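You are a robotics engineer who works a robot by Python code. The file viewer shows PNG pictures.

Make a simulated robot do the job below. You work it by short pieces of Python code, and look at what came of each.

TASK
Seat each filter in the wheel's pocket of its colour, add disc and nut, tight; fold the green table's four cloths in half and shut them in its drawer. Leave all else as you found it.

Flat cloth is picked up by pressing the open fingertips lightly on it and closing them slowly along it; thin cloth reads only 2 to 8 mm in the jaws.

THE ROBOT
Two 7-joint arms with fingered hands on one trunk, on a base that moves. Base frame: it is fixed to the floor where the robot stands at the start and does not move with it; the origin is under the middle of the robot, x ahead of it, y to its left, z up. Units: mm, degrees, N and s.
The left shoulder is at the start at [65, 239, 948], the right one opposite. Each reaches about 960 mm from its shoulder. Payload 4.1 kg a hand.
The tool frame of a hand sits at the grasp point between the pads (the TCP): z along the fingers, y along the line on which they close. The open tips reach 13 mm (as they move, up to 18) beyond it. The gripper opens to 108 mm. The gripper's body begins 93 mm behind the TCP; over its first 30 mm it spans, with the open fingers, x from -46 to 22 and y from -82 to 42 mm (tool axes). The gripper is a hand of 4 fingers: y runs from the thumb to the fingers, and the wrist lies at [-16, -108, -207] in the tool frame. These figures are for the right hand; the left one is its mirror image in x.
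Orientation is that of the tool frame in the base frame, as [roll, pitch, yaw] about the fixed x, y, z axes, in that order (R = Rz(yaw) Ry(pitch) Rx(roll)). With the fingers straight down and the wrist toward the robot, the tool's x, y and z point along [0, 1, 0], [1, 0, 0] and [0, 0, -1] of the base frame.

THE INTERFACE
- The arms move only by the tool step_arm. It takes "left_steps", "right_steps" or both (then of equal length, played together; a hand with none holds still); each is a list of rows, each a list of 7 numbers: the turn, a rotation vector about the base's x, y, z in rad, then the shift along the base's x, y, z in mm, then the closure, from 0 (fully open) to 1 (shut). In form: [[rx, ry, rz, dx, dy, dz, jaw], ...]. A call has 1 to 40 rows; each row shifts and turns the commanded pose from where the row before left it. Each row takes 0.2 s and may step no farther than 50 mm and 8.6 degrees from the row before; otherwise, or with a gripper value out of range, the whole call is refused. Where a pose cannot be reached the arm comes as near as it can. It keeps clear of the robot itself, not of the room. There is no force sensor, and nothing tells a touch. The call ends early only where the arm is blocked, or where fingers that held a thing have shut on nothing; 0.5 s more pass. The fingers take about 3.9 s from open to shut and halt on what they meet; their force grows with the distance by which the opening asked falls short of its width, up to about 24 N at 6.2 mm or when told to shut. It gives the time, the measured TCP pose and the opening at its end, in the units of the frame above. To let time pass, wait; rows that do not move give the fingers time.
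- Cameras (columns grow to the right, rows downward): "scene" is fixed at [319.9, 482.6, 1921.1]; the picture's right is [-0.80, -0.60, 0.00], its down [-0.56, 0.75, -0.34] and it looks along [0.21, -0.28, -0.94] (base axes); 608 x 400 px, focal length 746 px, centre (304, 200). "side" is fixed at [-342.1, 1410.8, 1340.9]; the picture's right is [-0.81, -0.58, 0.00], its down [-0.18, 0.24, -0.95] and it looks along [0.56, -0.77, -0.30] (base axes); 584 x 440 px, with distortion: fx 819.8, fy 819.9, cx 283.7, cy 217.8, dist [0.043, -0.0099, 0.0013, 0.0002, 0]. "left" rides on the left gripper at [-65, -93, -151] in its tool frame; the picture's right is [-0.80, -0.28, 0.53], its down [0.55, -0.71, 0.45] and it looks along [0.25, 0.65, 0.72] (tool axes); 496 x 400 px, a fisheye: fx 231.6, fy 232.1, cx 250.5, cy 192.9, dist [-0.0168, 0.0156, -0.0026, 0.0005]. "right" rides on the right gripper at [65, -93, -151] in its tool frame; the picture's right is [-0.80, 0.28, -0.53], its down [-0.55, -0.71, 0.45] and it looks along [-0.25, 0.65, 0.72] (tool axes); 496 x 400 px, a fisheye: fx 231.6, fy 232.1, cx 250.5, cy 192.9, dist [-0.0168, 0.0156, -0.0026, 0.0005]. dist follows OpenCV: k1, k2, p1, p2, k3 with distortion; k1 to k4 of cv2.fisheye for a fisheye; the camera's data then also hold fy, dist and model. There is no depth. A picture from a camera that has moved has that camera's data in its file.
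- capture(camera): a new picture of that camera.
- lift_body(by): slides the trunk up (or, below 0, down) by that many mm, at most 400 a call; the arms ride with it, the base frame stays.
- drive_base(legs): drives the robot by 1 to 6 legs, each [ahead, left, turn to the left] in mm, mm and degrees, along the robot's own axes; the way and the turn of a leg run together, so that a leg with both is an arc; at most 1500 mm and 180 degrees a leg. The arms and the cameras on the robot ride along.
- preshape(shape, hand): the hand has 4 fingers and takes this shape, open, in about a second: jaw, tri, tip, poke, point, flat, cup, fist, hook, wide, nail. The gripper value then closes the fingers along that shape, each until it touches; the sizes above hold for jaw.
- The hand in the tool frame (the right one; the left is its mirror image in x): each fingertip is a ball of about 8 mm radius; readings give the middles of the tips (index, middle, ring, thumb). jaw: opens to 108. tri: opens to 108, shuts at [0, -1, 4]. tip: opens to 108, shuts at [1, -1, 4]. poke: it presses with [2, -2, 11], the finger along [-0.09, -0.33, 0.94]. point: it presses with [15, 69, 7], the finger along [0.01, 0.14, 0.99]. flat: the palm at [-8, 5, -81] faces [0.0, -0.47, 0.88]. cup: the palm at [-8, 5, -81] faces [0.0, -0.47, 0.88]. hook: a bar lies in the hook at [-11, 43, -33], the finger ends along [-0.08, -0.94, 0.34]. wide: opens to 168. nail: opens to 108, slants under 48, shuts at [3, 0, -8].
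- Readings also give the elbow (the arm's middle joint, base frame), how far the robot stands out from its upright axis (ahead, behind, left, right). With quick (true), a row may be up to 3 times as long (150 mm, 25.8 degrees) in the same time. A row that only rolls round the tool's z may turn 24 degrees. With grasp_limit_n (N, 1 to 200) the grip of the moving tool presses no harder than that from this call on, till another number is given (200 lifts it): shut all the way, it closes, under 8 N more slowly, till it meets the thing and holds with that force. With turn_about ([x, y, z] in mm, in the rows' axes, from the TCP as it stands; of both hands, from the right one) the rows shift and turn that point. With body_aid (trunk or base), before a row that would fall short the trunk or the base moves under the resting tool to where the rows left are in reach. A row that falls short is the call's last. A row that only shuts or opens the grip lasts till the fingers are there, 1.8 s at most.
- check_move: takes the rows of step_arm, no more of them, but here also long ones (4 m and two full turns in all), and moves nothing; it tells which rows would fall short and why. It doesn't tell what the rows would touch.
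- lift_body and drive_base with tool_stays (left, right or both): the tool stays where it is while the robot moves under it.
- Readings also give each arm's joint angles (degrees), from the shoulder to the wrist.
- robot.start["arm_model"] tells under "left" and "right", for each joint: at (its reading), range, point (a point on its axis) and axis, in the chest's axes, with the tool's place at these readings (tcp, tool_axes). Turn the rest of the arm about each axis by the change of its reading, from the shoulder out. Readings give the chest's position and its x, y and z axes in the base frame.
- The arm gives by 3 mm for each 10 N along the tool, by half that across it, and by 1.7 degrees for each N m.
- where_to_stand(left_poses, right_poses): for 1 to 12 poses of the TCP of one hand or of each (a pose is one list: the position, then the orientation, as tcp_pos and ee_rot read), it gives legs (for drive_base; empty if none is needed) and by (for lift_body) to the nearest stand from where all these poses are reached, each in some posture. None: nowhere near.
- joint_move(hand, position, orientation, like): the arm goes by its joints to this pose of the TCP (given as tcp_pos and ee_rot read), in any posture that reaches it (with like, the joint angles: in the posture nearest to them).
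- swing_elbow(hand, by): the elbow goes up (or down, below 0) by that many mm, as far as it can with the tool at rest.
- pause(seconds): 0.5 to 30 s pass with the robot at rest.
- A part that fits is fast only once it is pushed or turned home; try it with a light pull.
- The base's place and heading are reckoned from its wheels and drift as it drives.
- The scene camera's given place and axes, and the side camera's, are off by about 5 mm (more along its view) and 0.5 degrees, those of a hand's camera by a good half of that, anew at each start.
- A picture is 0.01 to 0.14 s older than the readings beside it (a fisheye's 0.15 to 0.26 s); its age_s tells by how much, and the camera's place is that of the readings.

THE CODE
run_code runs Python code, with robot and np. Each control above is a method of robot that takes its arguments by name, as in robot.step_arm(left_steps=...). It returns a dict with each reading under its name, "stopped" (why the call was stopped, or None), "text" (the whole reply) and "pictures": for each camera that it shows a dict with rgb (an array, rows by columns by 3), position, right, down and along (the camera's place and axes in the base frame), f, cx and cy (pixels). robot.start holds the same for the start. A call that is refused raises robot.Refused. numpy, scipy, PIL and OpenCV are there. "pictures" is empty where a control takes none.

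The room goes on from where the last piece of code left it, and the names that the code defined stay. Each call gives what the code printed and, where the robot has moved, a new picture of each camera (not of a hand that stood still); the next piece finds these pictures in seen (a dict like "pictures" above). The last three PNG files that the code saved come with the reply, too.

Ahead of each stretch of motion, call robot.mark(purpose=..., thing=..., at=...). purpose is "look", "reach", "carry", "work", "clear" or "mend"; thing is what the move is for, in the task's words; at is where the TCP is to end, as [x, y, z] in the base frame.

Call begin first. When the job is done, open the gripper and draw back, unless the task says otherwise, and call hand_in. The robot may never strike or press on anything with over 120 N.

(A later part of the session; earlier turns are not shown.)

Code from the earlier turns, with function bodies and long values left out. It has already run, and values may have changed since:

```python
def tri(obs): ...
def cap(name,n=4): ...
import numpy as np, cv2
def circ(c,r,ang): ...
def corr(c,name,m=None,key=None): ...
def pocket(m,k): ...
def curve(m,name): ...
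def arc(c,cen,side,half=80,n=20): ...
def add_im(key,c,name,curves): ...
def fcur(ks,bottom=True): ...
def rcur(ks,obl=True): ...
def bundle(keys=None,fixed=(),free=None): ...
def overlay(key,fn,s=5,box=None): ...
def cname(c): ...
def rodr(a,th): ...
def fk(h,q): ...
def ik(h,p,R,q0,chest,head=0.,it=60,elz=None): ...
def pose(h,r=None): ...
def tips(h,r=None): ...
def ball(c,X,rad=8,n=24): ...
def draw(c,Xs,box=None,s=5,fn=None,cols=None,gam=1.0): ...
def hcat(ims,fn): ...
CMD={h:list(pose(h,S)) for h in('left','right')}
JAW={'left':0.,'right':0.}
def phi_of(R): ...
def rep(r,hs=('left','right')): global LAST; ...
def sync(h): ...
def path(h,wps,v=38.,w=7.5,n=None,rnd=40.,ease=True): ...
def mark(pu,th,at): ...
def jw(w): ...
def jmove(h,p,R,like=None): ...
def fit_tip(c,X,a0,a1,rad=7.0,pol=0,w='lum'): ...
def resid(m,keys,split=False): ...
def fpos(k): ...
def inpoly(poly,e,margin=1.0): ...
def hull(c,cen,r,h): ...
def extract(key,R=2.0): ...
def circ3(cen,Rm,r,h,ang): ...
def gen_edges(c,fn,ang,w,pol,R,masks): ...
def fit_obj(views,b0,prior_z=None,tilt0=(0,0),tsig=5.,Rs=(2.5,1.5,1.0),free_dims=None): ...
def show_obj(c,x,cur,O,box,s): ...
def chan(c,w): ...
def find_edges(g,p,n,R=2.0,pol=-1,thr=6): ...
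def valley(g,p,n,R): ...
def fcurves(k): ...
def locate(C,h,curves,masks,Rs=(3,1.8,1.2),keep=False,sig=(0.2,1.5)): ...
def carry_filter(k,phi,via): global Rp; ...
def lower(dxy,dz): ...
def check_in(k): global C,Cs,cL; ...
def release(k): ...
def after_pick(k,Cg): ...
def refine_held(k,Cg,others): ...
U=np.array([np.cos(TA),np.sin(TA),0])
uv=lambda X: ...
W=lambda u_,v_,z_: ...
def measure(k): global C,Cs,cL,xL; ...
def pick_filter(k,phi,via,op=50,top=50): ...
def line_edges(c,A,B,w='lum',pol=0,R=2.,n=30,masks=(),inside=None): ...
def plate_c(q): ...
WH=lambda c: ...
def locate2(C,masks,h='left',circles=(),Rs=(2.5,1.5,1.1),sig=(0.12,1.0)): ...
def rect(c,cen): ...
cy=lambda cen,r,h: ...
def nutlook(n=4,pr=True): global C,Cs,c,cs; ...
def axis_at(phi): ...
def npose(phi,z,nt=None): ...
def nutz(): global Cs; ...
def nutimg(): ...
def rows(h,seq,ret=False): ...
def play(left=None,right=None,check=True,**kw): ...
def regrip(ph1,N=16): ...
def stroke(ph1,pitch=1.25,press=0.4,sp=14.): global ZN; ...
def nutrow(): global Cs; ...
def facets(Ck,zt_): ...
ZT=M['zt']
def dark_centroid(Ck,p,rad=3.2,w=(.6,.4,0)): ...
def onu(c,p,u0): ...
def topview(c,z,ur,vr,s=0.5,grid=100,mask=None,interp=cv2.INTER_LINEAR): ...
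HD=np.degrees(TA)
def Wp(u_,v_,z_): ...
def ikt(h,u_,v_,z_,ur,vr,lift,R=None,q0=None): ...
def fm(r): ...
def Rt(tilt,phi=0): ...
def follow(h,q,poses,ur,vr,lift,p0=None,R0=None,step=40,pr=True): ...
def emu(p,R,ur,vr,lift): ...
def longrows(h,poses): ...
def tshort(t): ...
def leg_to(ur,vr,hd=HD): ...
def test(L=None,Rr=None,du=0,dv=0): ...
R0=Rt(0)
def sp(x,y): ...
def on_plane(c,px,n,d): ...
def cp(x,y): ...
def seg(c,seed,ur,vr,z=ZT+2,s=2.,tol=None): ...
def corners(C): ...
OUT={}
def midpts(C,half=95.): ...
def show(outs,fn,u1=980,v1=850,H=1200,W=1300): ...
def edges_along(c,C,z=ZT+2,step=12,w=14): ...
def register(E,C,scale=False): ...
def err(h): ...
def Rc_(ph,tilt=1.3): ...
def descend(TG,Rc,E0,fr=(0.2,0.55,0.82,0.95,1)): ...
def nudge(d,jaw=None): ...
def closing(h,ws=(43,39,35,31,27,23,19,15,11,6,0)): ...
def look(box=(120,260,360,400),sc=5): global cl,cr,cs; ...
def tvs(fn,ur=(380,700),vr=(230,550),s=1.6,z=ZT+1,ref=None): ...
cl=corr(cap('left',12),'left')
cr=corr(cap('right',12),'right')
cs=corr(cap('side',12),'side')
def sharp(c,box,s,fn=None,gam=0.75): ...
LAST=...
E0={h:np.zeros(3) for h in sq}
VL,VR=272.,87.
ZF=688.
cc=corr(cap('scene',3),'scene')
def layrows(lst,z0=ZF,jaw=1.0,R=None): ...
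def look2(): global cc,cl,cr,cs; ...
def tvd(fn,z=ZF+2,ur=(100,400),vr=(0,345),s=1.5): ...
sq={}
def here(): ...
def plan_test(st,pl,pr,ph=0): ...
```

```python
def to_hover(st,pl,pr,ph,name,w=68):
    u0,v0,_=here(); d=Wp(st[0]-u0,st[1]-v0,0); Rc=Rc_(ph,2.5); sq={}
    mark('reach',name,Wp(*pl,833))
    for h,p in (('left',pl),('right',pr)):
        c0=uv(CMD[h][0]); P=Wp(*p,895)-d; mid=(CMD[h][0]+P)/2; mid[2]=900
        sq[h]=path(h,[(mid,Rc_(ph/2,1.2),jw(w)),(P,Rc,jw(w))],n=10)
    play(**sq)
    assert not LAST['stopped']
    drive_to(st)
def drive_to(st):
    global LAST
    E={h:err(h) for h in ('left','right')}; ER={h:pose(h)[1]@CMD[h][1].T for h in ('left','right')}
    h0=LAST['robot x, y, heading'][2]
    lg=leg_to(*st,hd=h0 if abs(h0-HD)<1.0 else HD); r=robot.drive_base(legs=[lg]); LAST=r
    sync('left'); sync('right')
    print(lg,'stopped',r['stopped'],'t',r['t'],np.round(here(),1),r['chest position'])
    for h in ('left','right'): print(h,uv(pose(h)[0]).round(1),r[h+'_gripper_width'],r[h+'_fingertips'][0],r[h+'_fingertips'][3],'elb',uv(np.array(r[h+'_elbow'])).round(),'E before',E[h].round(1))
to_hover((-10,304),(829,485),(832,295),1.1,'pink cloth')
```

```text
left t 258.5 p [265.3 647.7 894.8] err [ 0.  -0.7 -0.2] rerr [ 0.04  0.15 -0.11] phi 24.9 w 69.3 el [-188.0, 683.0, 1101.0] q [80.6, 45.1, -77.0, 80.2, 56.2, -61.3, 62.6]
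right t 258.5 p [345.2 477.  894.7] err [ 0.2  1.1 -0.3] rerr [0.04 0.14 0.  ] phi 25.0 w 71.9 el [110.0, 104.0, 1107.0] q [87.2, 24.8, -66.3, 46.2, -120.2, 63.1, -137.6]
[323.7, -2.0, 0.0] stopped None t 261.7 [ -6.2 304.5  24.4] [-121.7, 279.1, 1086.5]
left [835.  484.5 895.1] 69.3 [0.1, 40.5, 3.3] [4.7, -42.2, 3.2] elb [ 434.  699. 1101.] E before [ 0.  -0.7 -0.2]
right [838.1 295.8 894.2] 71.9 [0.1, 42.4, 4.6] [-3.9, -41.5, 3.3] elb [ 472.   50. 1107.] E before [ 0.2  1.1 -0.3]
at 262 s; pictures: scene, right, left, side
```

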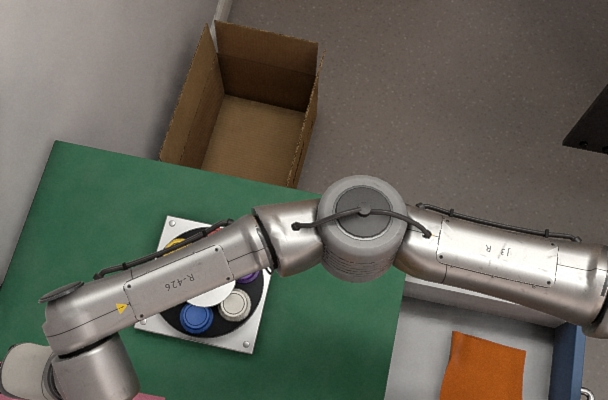

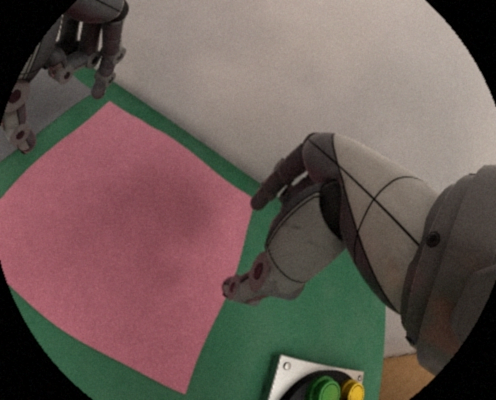

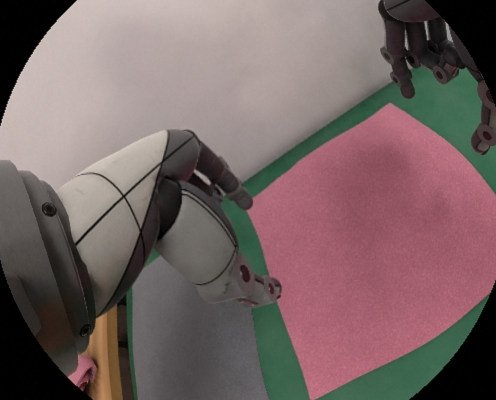

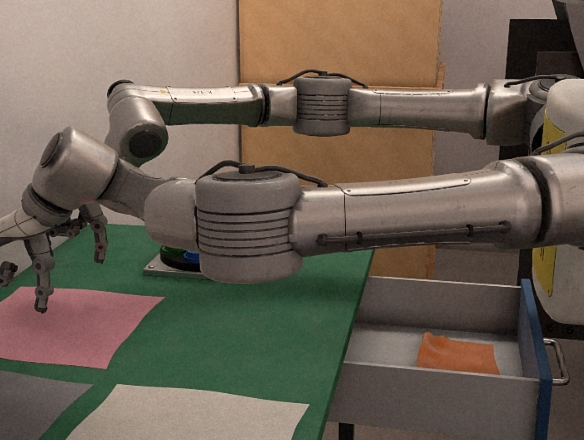

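```python
def measure(nm):
    global cl,cr,cs
    cl=corr(cap('left',5),'left'); cr=corr(cap('right',5),'right'); res={}; Es={}
    for h,c in (('left',cl),('right',cr)):
        C=OUT[nm,'right']
        for it in range(2):
            E=edges_along(c,C,z=ZT+1,w=14 if it==0 else 8); C,x,e=register(E,C,True)
        # midline straight from the edge points
        pl,pr,ph=midpts(C); e1=np.array([np.cos(np.radians(ph)),np.sin(np.radians(ph))]); e2=np.array([-e1[1],e1[0]]); o=[]
        for p in (pl,pr):
            X=(E-p)@e1; Y=(E-p)@e2; k=abs(Y)<22; a,b_=X[k&(X<-90)],X[k&(X>90)]
            o.append((a.mean().round(1) if len(a) else None,b_.mean().round(1) if len(b_) else None))
        res[h]=(pl,pr,ph,C); Es[h]=E; print(h,len(E),round(e,2),pl.round(1),pr.round(1),round(ph,1),o)
    c0=res['left'][3].mean(0)
    show([(res['left'][3],(255,255,255)),(Es['left'],(0,255,0)),(Es['right'],(255,60,60))],'o.png',c0[0]+150,c0[1]+150,600,600)
    return res
res=measure('pink')
```

```text
left 119 0.52 [821.4 485.3] [823.3 295.3] 1.2 [(np.float64(-121.4), np.float64(122.5)), (None, np.float64(123.4))]
right 122 0.35 [819.  484.6] [823.  294.7] 1.3 [(None, np.float64(123.4)), (np.float64(-121.6), np.float64(122.7))]
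at 262 s; pictures: o.png
```

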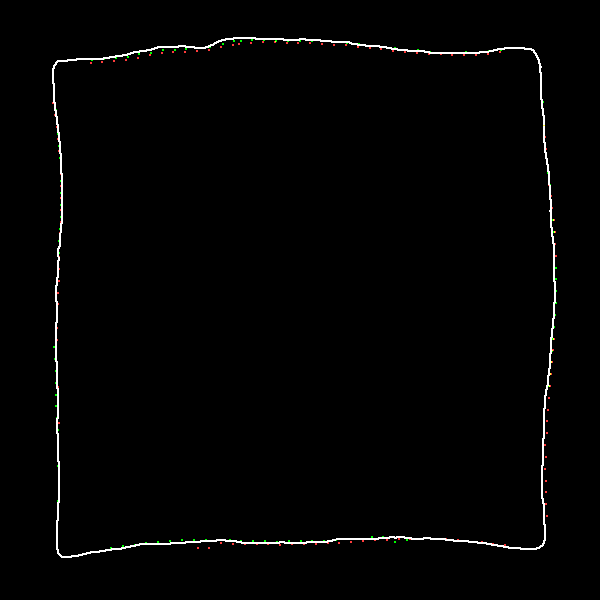

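```python
def touch(res,off=13.,z=833.2,tilt=2.5):
    global E0
    pl=res['left'][0]; pr=res['right'][1]; ph=(res['left'][2]+res['right'][2])/2
    e1=np.array([np.cos(np.radians(ph)),np.sin(np.radians(ph))])
    TG={'left':Wp(*(pl+e1*off),z),'right':Wp(*(pr+e1*off),z)}; E0={h:np.zeros(3) for h in TG}
    sq=descend(TG,Rc_(ph,tilt),E0,fr=(0.2,0.55,0.82,0.94,0.985,1)); play(**sq)
    for h in TG: print(h,LAST[h+'_fingertips'][0],LAST[h+'_fingertips'][3],uv(pose(h)[0]).round(1),err(h).round(1),tips(h)[[0,3],2].round(1))
touch(res)
```

```text
left t 263.1 p [565.6 782.  834.2] err [-0.5  0.   1. ] rerr [ 0.01  0.21 -0.17] phi 25.0 w 69.3 el [114.0, 812.0, 1064.0] q [75.6, 42.8, -77.8, 78.1, 51.2, -57.7, 64.4]
right t 263.1 p [643.8 607.9 834.9] err [-1.  -0.5  1.7] rerr [-0.03  0.07 -0.17] phi 25.0 w 71.7 el [410.0, 237.0, 1077.0] q [83.2, 23.5, -68.5, 46.0, -122.5, 58.8, -135.2]
left [0.1, 40.5, 3.3] [4.7, -42.2, 3.2] [833.9 485.8 834.2] [-0.5  0.   1. ] [832.5 829.3]
right [0.1, 42.4, 4.6] [-3.9, -40.5, 3.7] [834.9 294.9 834.9] [-1.  -0.5  1.7] [832.1 829.5]
at 263 s; pictures: scene, right, left, side
```

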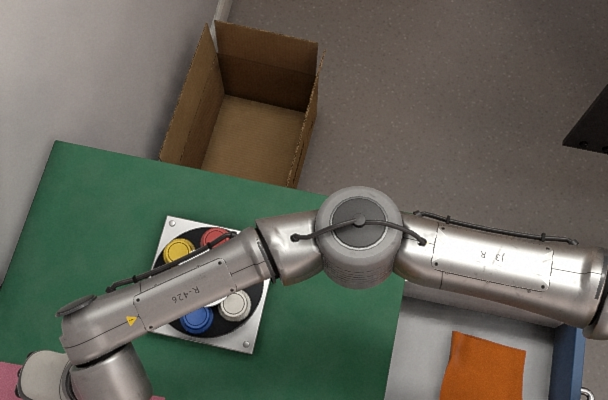

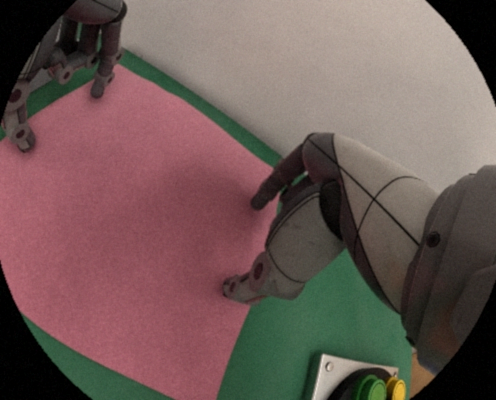

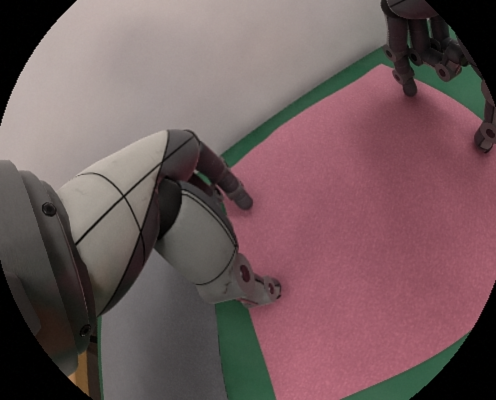

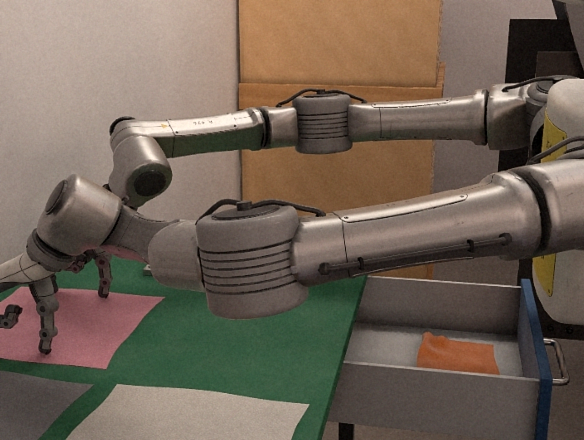

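```python
def pinch(name,want=1.8,lim=6):
    mark('work',name,CMD['left'][0]+np.array([0,0,140])); sq={}
    for h in ('left','right'):
        p=CMD[h][0].copy(); p[2]-=np.clip(want-err(h)[2],0,1.2); R=CMD[h][1]
        sq[h]=[(p,R,1.0)]*3
    play(**sq,check=False,grasp_limit_n=lim)
    if LAST['stopped']: sync('left'); sync('right')
pinch('pink cloth')
look(box=(0,260,200,400),sc=6); tvs('tv.png',ur=(670,980),vr=(230,550),ref=res['left'][3])
```

```text
STOPPED stopped in row 1 (right hand): the held thing left the tool; the commanded pose is now the measured one
left t 268.3 p [565.2 781.9 833.9] err [-0.9 -0.1  1.5] rerr [ 0.06  0.11 -0.17] phi 25.0 w 0.0 el [113.0, 813.0, 1064.0] q [75.5, 43.0, -77.7, 78.3, 51.0, -57.8, 64.5]
right t 268.3 p [643.6 608.4 835. ] err [-1.2  0.   1.9] rerr [ 0.01  0.21 -0.17] phi 25.0 w 0.0 el [410.0, 237.0, 1077.0] q [83.3, 23.4, -68.5, 46.0, -122.4, 58.9, -135.2]
left [[-1.6, 5.4, 4.9], [9.3, -4.1, -61.8], [27.5, -6.4, -69.2], [-0.3, -5.8, 3.9]] [833.5 485.8 833.9] [0. 0. 0.] elb [ 433.  697. 1064.]
right [[3.0, -1.1, 3.0], [-9.0, -2.9, -54.6], [-28.0, -7.7, -61.9], [-0.1, -12.3, 4.0]] [834.9 295.4 835. ] [0. 0. 0.] elb [ 471.   51. 1077.]
at 269 s; pictures: scene, right, left, side, h.png, s.png, tv.png
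```

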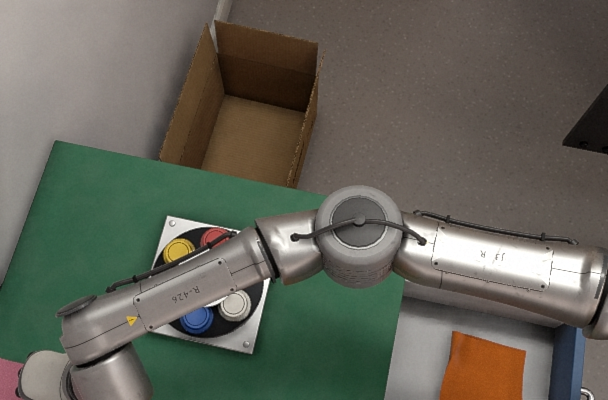

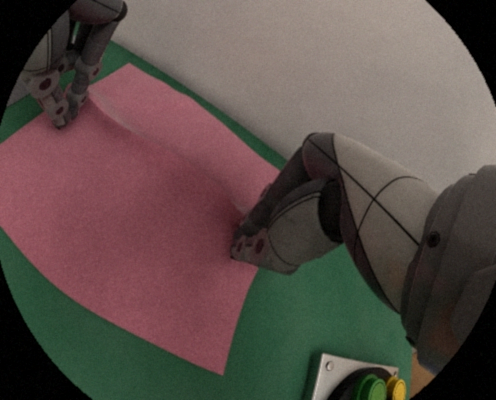

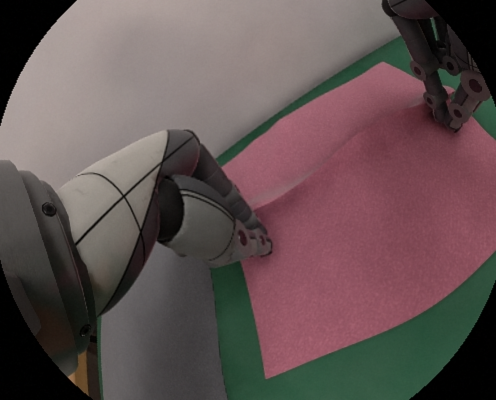

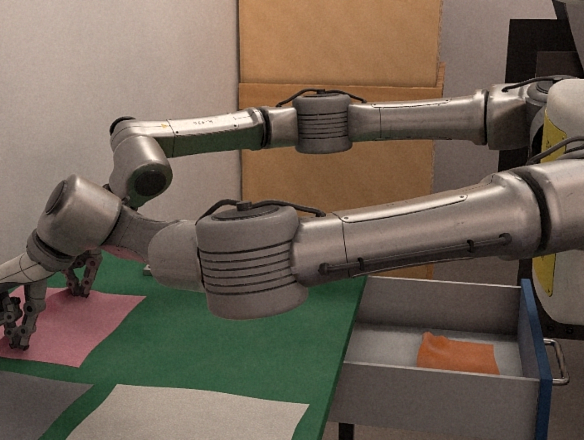

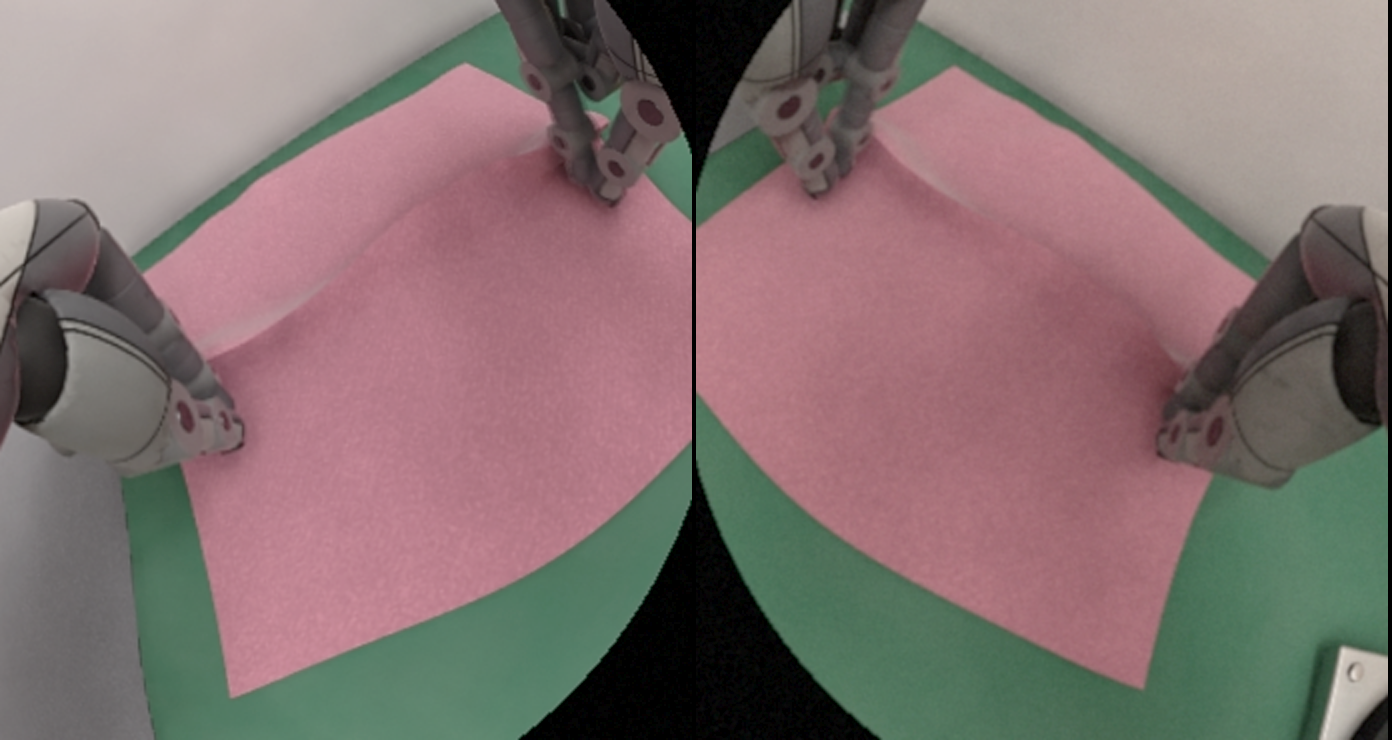

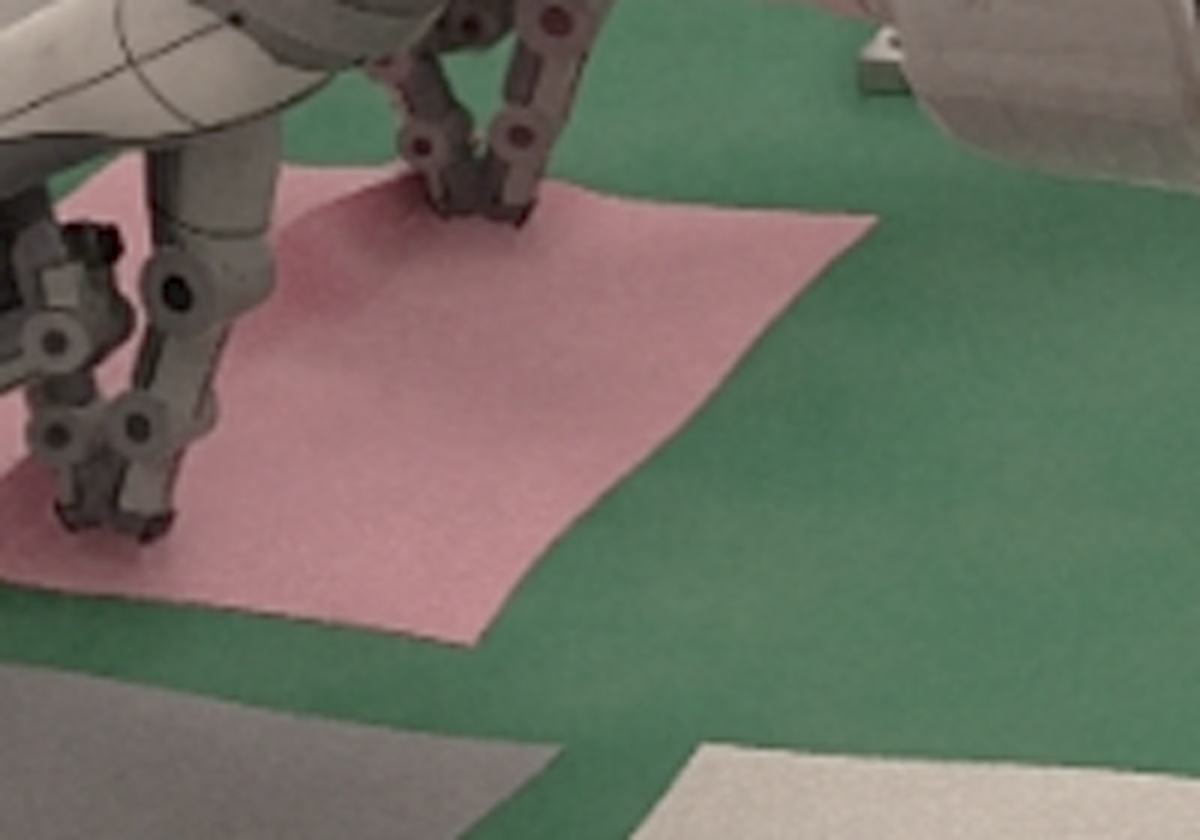

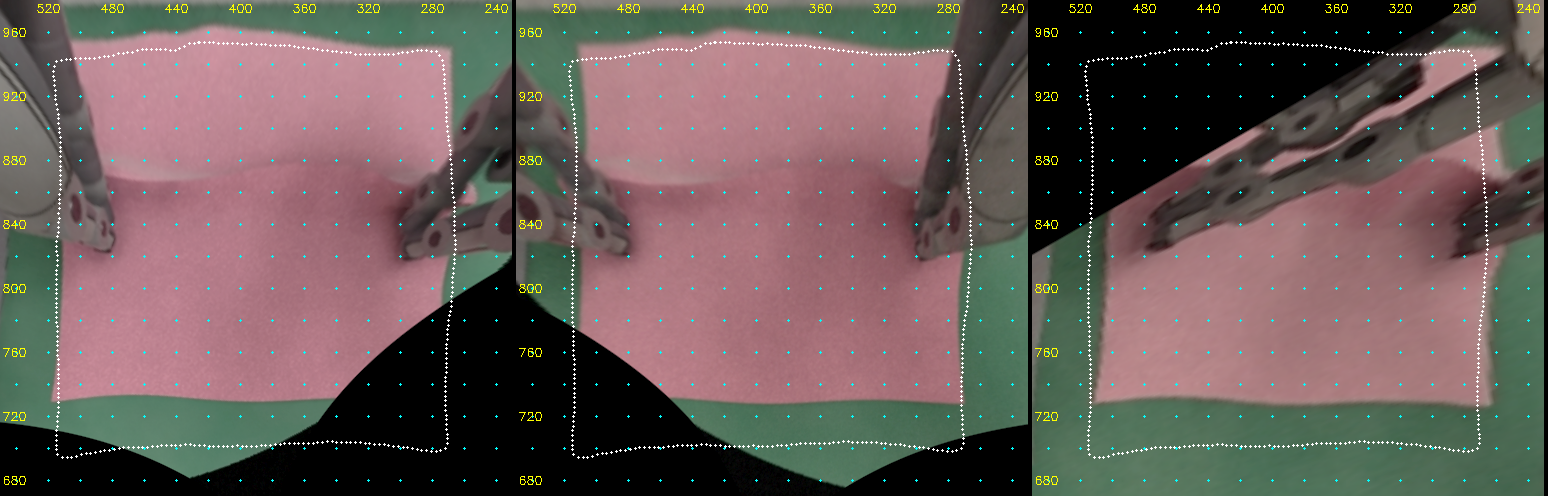

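```python
mark('mend','pink cloth',Wp(849,486,833))
sq={}; Rn=Rc_(1.2,0.5)
for h,(uu,vv) in (('left',(849,485.5)),('right',(848,295.5))):
    p=CMD[h][0].copy(); R_=CMD[h][1]
    sq[h]=[(p+[0,0,10],R_,1.0),(p+[0,0,22],R_,jw(36)),(Wp((uu+uv(p)[0])/2,vv,859),Rc_(1.2,1.5),jw(36)),(Wp(uu,vv,858),Rn,jw(36)),(Wp(uu,vv,858),Rn,jw(36))]
play(**sq)
if LAST['stopped']: sync('left'); sync('right')
look(box=(0,260,200,400),sc=6); tvs('tv.png',ur=(670,980),vr=(230,550),ref=res['left'][3])
```

```text
left t 271.6 p [579.8 787.6 857.9] err [ 0.3 -0.3 -0.1] rerr [-0.03 -0.12 -0.11] phi 25.0 w 35.4 el [128.0, 801.0, 1078.0] q [78.4, 41.0, -76.5, 72.7, 57.0, -59.0, 58.7]
right t 271.6 p [655.4 612.1 857.2] err [-0.1 -1.7 -0.8] rerr [ 0.18 -0.16 -0.11] phi 25.0 w 37.2 el [404.0, 253.0, 1089.0] q [85.4, 21.6, -66.7, 39.2, -118.9, 59.9, -141.5]
left [[-0.1, 26.2, 3.6], [8.7, -5.1, -50.4], [27.0, -8.3, -60.3], [2.1, -26.7, 2.4]] [849.2 485.1 857.9] [ 0.3 -0.3 -0.1] elb [ 442.  680. 1078.]
right [[0.1, 25.0, 4.0], [-9.2, -3.8, -51.1], [-26.6, -7.8, -60.1], [-2.5, -26.6, 2.9]] [847.2 294.  857.2] [-0.1 -1.7 -0.8] elb [ 472.   68. 1089.]
at 272 s; pictures: scene, right, left, side, h.png, s.png, tv.png
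```

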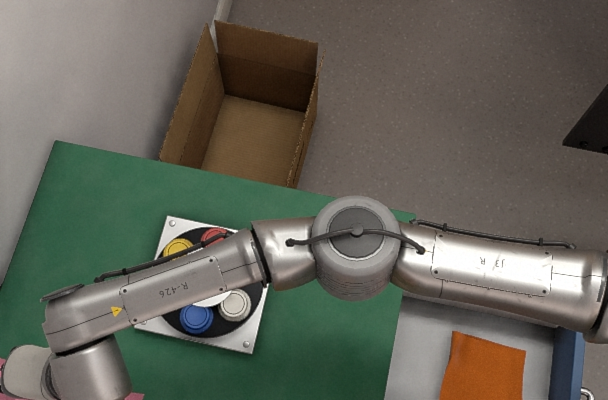

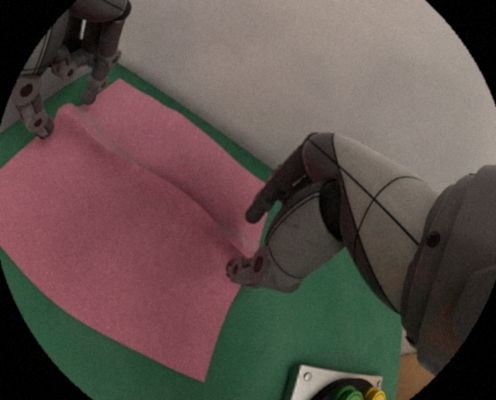

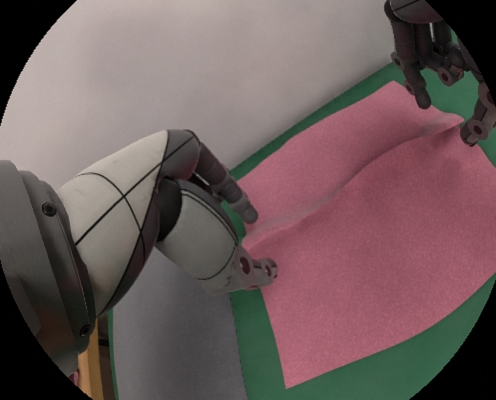

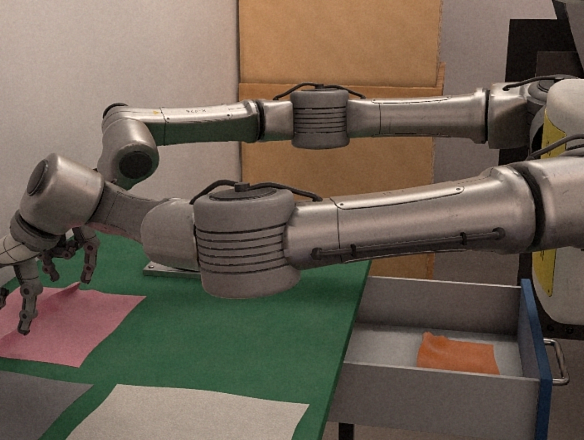

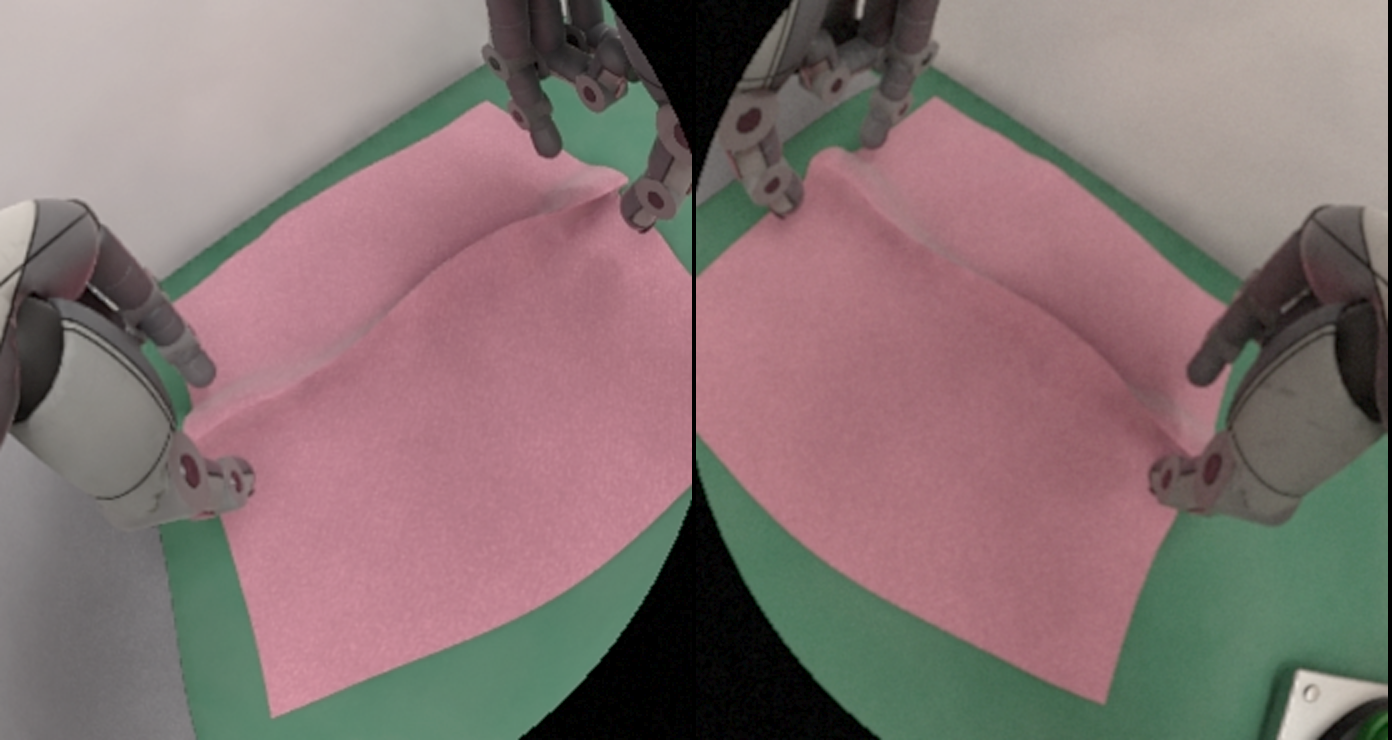

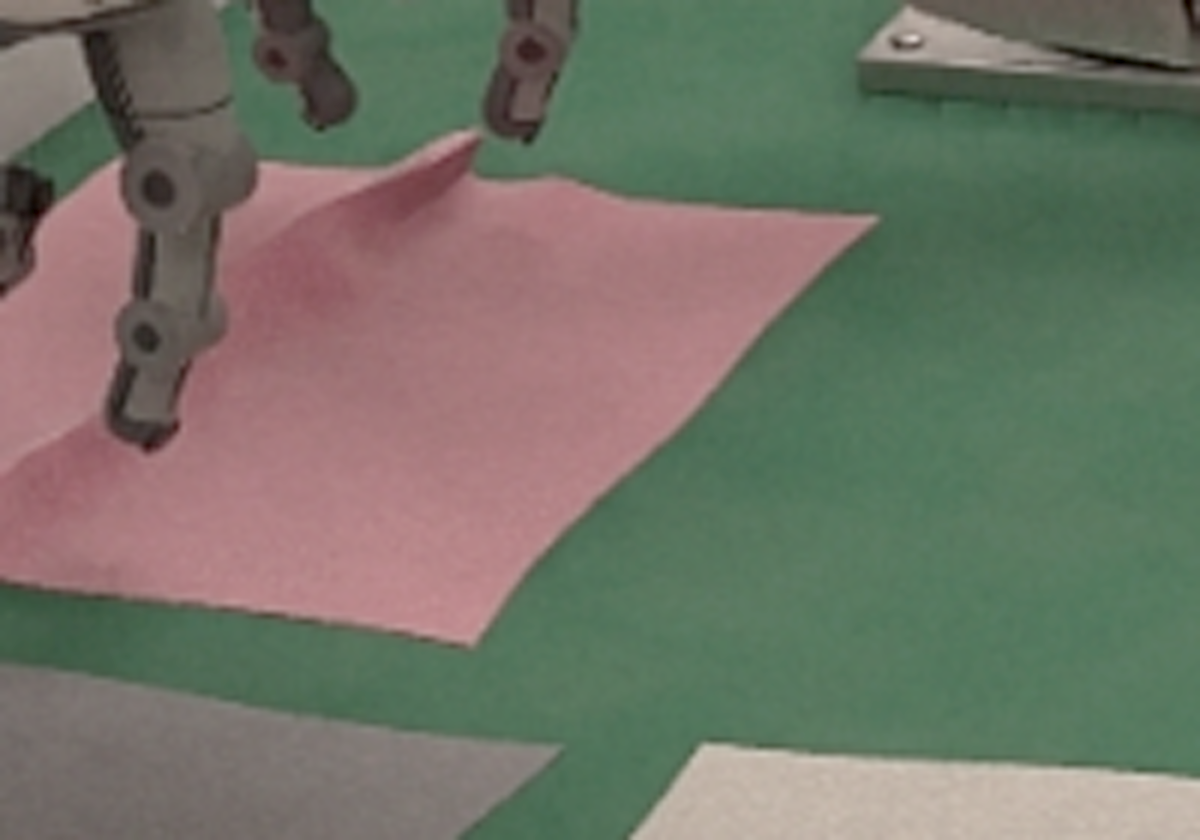

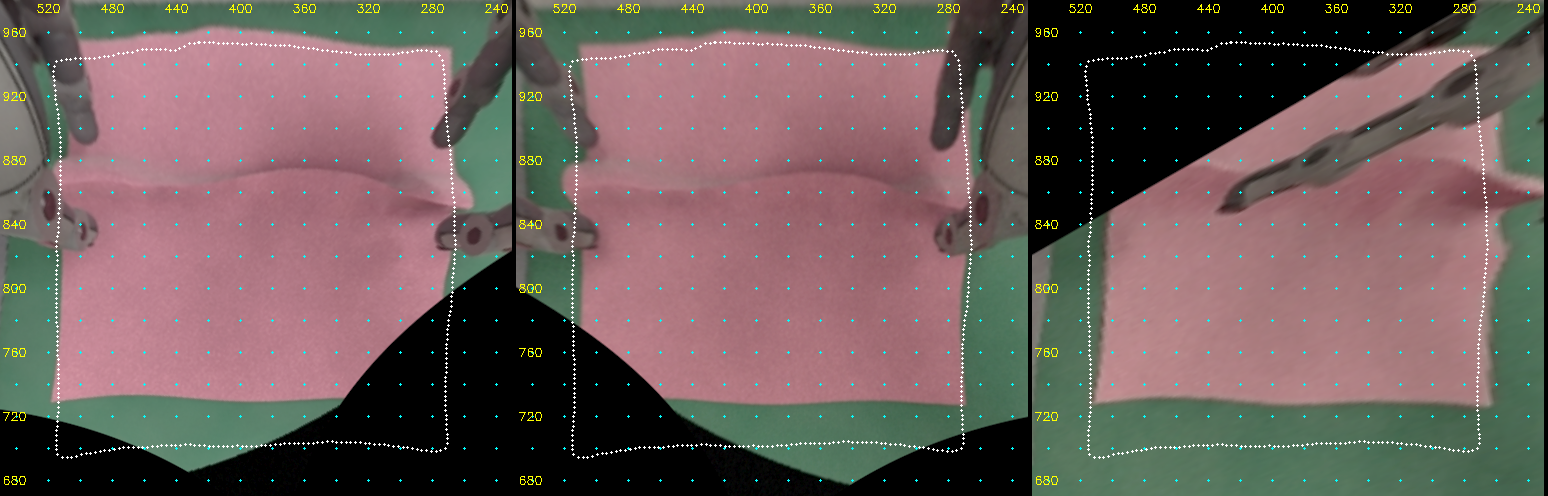

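```python
mark('work','pink cloth',Wp(850,486,973))
sq={}
for h,du in (('left',1.5),('right',0.5)):
    p=CMD[h][0]+du*U; R_=CMD[h][1]; P=lambda z:np.array([p[0],p[1],z])
    sq[h]=[(P(z),R_,jw(36)) for z in (849,839,834,832.3)]+[(P(832.3),R_,1.0)]*2
play(**sq,check=False,grasp_limit_n=5)
if LAST['stopped']: sync('left'); sync('right')
look(box=(0,260,200,400),sc=6); tvs('tv.png',ur=(670,980),vr=(230,550),ref=res['left'][3])
```

```text
left t 275.7 p [581.3 789.  833.4] err [0.4 0.5 1.1] rerr [ 0.01 -0.21 -0.11] phi 25.0 w 0.0 el [130.0, 797.0, 1063.0] q [76.5, 39.6, -76.8, 70.9, 55.2, -57.1, 58.9]
right t 275.7 p [655.1 611.9 833.3] err [-0.9 -2.1  1. ] rerr [ 0.1   0.03 -0.11] phi 25.0 w 5.1 el [402.0, 256.0, 1076.1] q [83.9, 20.5, -67.3, 37.8, -119.3, 57.9, -141.5]
left [[-1.0, 10.6, 5.7], [8.2, -3.2, -59.2], [26.7, -6.7, -66.8], [-1.2, -4.5, 2.8]] [851.1 485.8 833.4] [0.4 0.5 1.1] elb [ 442.  676. 1063.]
right [[3.3, -3.9, 0.5], [-9.4, -2.6, -61.1], [-26.8, -5.2, -68.2], [0.1, -15.9, 2.4]] [846.8 294.  833.3] [-0.9 -2.1  1. ] elb [ 471.   71. 1076.]
at 276 s; pictures: scene, right, left, side, h.png, s.png, tv.png
```

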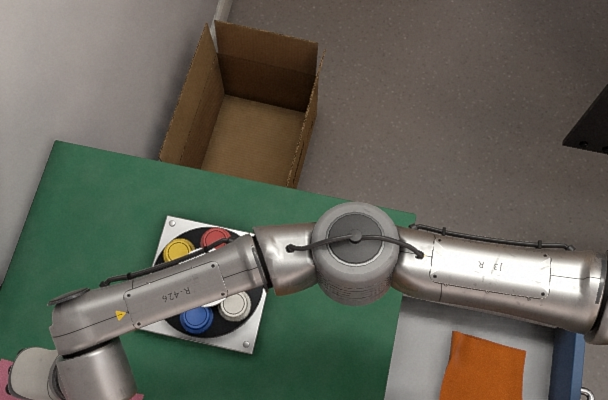

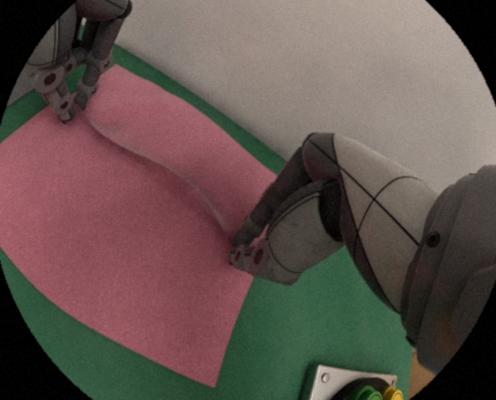

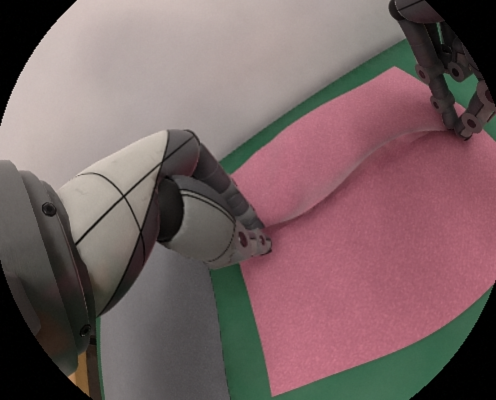

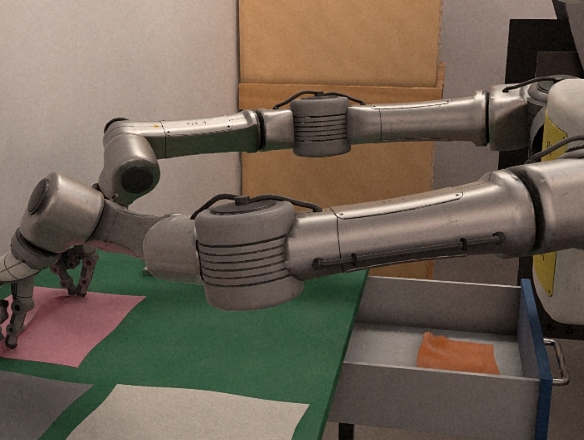

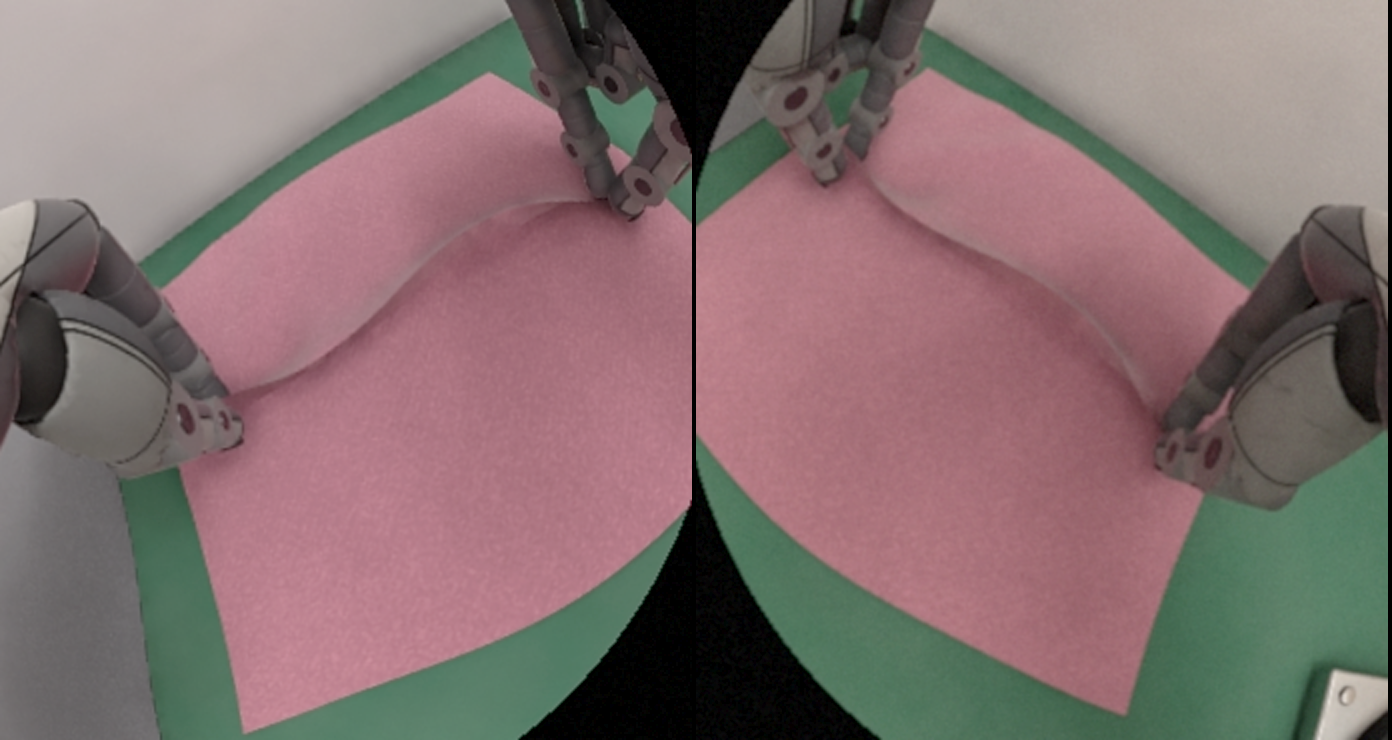

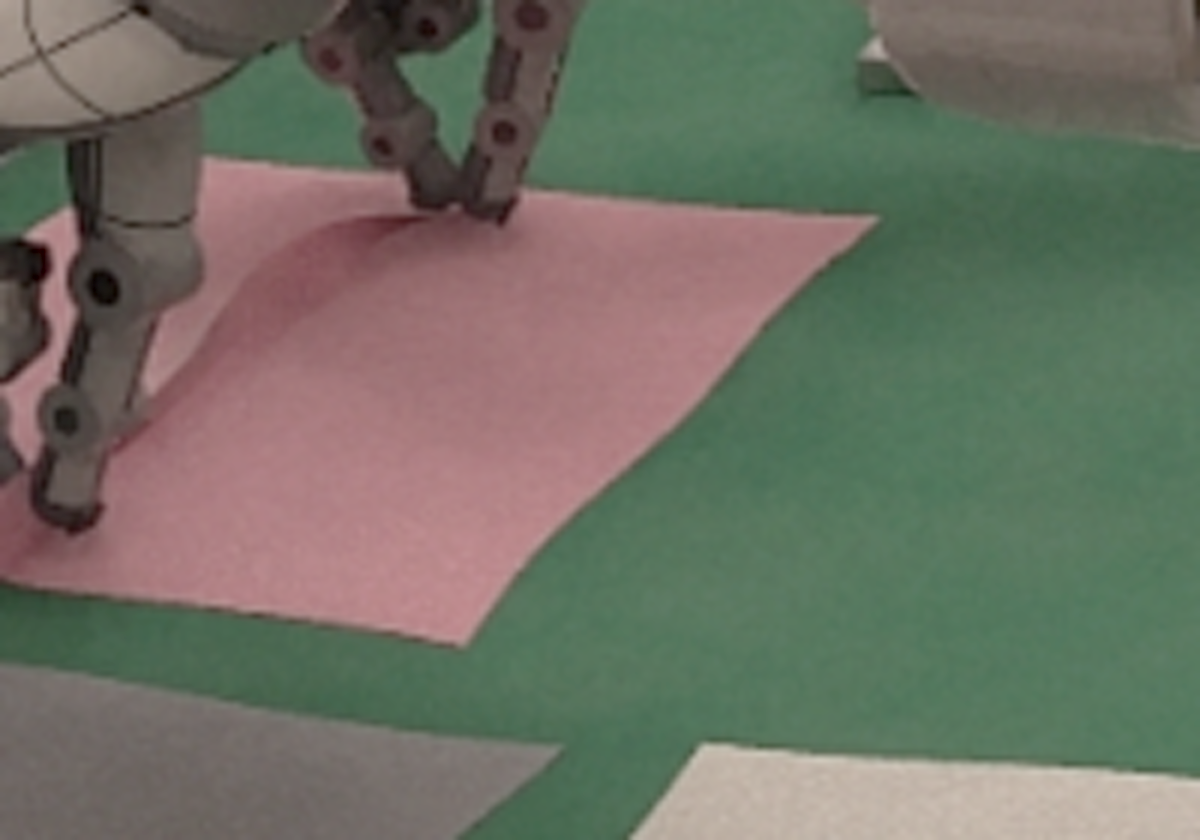

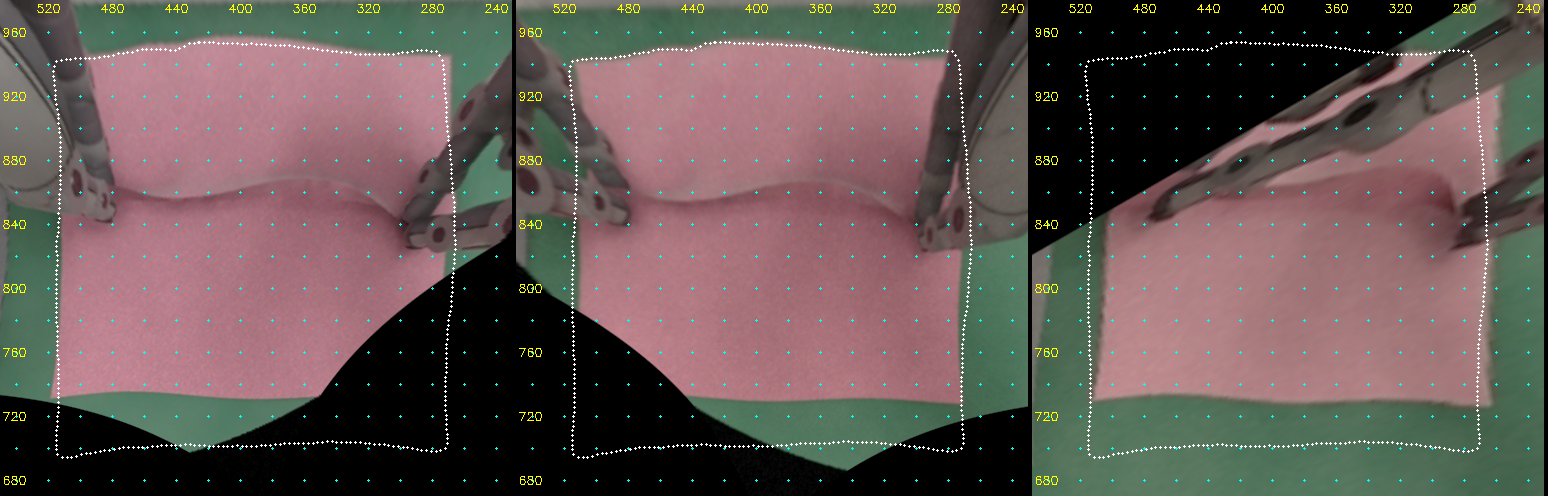

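```python
mark('mend','pink cloth',Wp(850,295,834))
pl_=CMD['left'][0].copy(); pr_=CMD['right'][0].copy(); Rl=CMD['left'][1]; Rr_=CMD['right'][1]
sq={'left':[(pl_+[0,0,d],Rl,1.0) for d in (5,11,17,22,24,24,24)],
    'right':[(pr_+Wp(d,0,0),Rr_,jw(w)) for d,w in ((0,14),(1,20),(2,26),(4,32),(6,38),(7,42),(7,42))]}
play(**sq,check=False)
if LAST['stopped']: sync('left'); sync('right')
look(box=(0,250,200,390),sc=6); tvs('tv.png',ur=(670,980),vr=(230,550),ref=res['left'][3])
```

```text
left t 278.1 p [580.9 788.7 855.8] err [-0.   0.2 -0.5] rerr [-0.12 -0.16 -0.11] phi 25.0 w 0.0 el [129.0, 800.1, 1078.0] q [78.7, 40.8, -77.3, 72.1, 57.5, -58.3, 58.7]
right t 278.1 p [662.  615.  833.3] err [-0.4 -1.8  1. ] rerr [ 0.14 -0.06 -0.11] phi 25.0 w 41.8 el [398.0, 264.0, 1075.0] q [84.3, 19.1, -66.7, 34.3, -118.8, 57.1, -143.8]
left [[-1.6, 9.1, 5.5], [9.3, -3.6, -60.6], [27.5, -5.9, -69.1], [-1.2, -4.5, 2.8]] [850.6 485.7 855.8] [-0.   0.2 -0.5] elb [ 442.  679. 1078.]
right [[0.0, 24.7, 4.8], [-8.7, -3.8, -52.3], [-27.1, -8.2, -60.9], [-2.8, -31.1, 3.4]] [854.4 294.  833.3] [-0.4 -1.8  1. ] elb [ 471.   80. 1075.]
at 279 s; pictures: scene, right, left, side, h.png, s.png, tv.png
```

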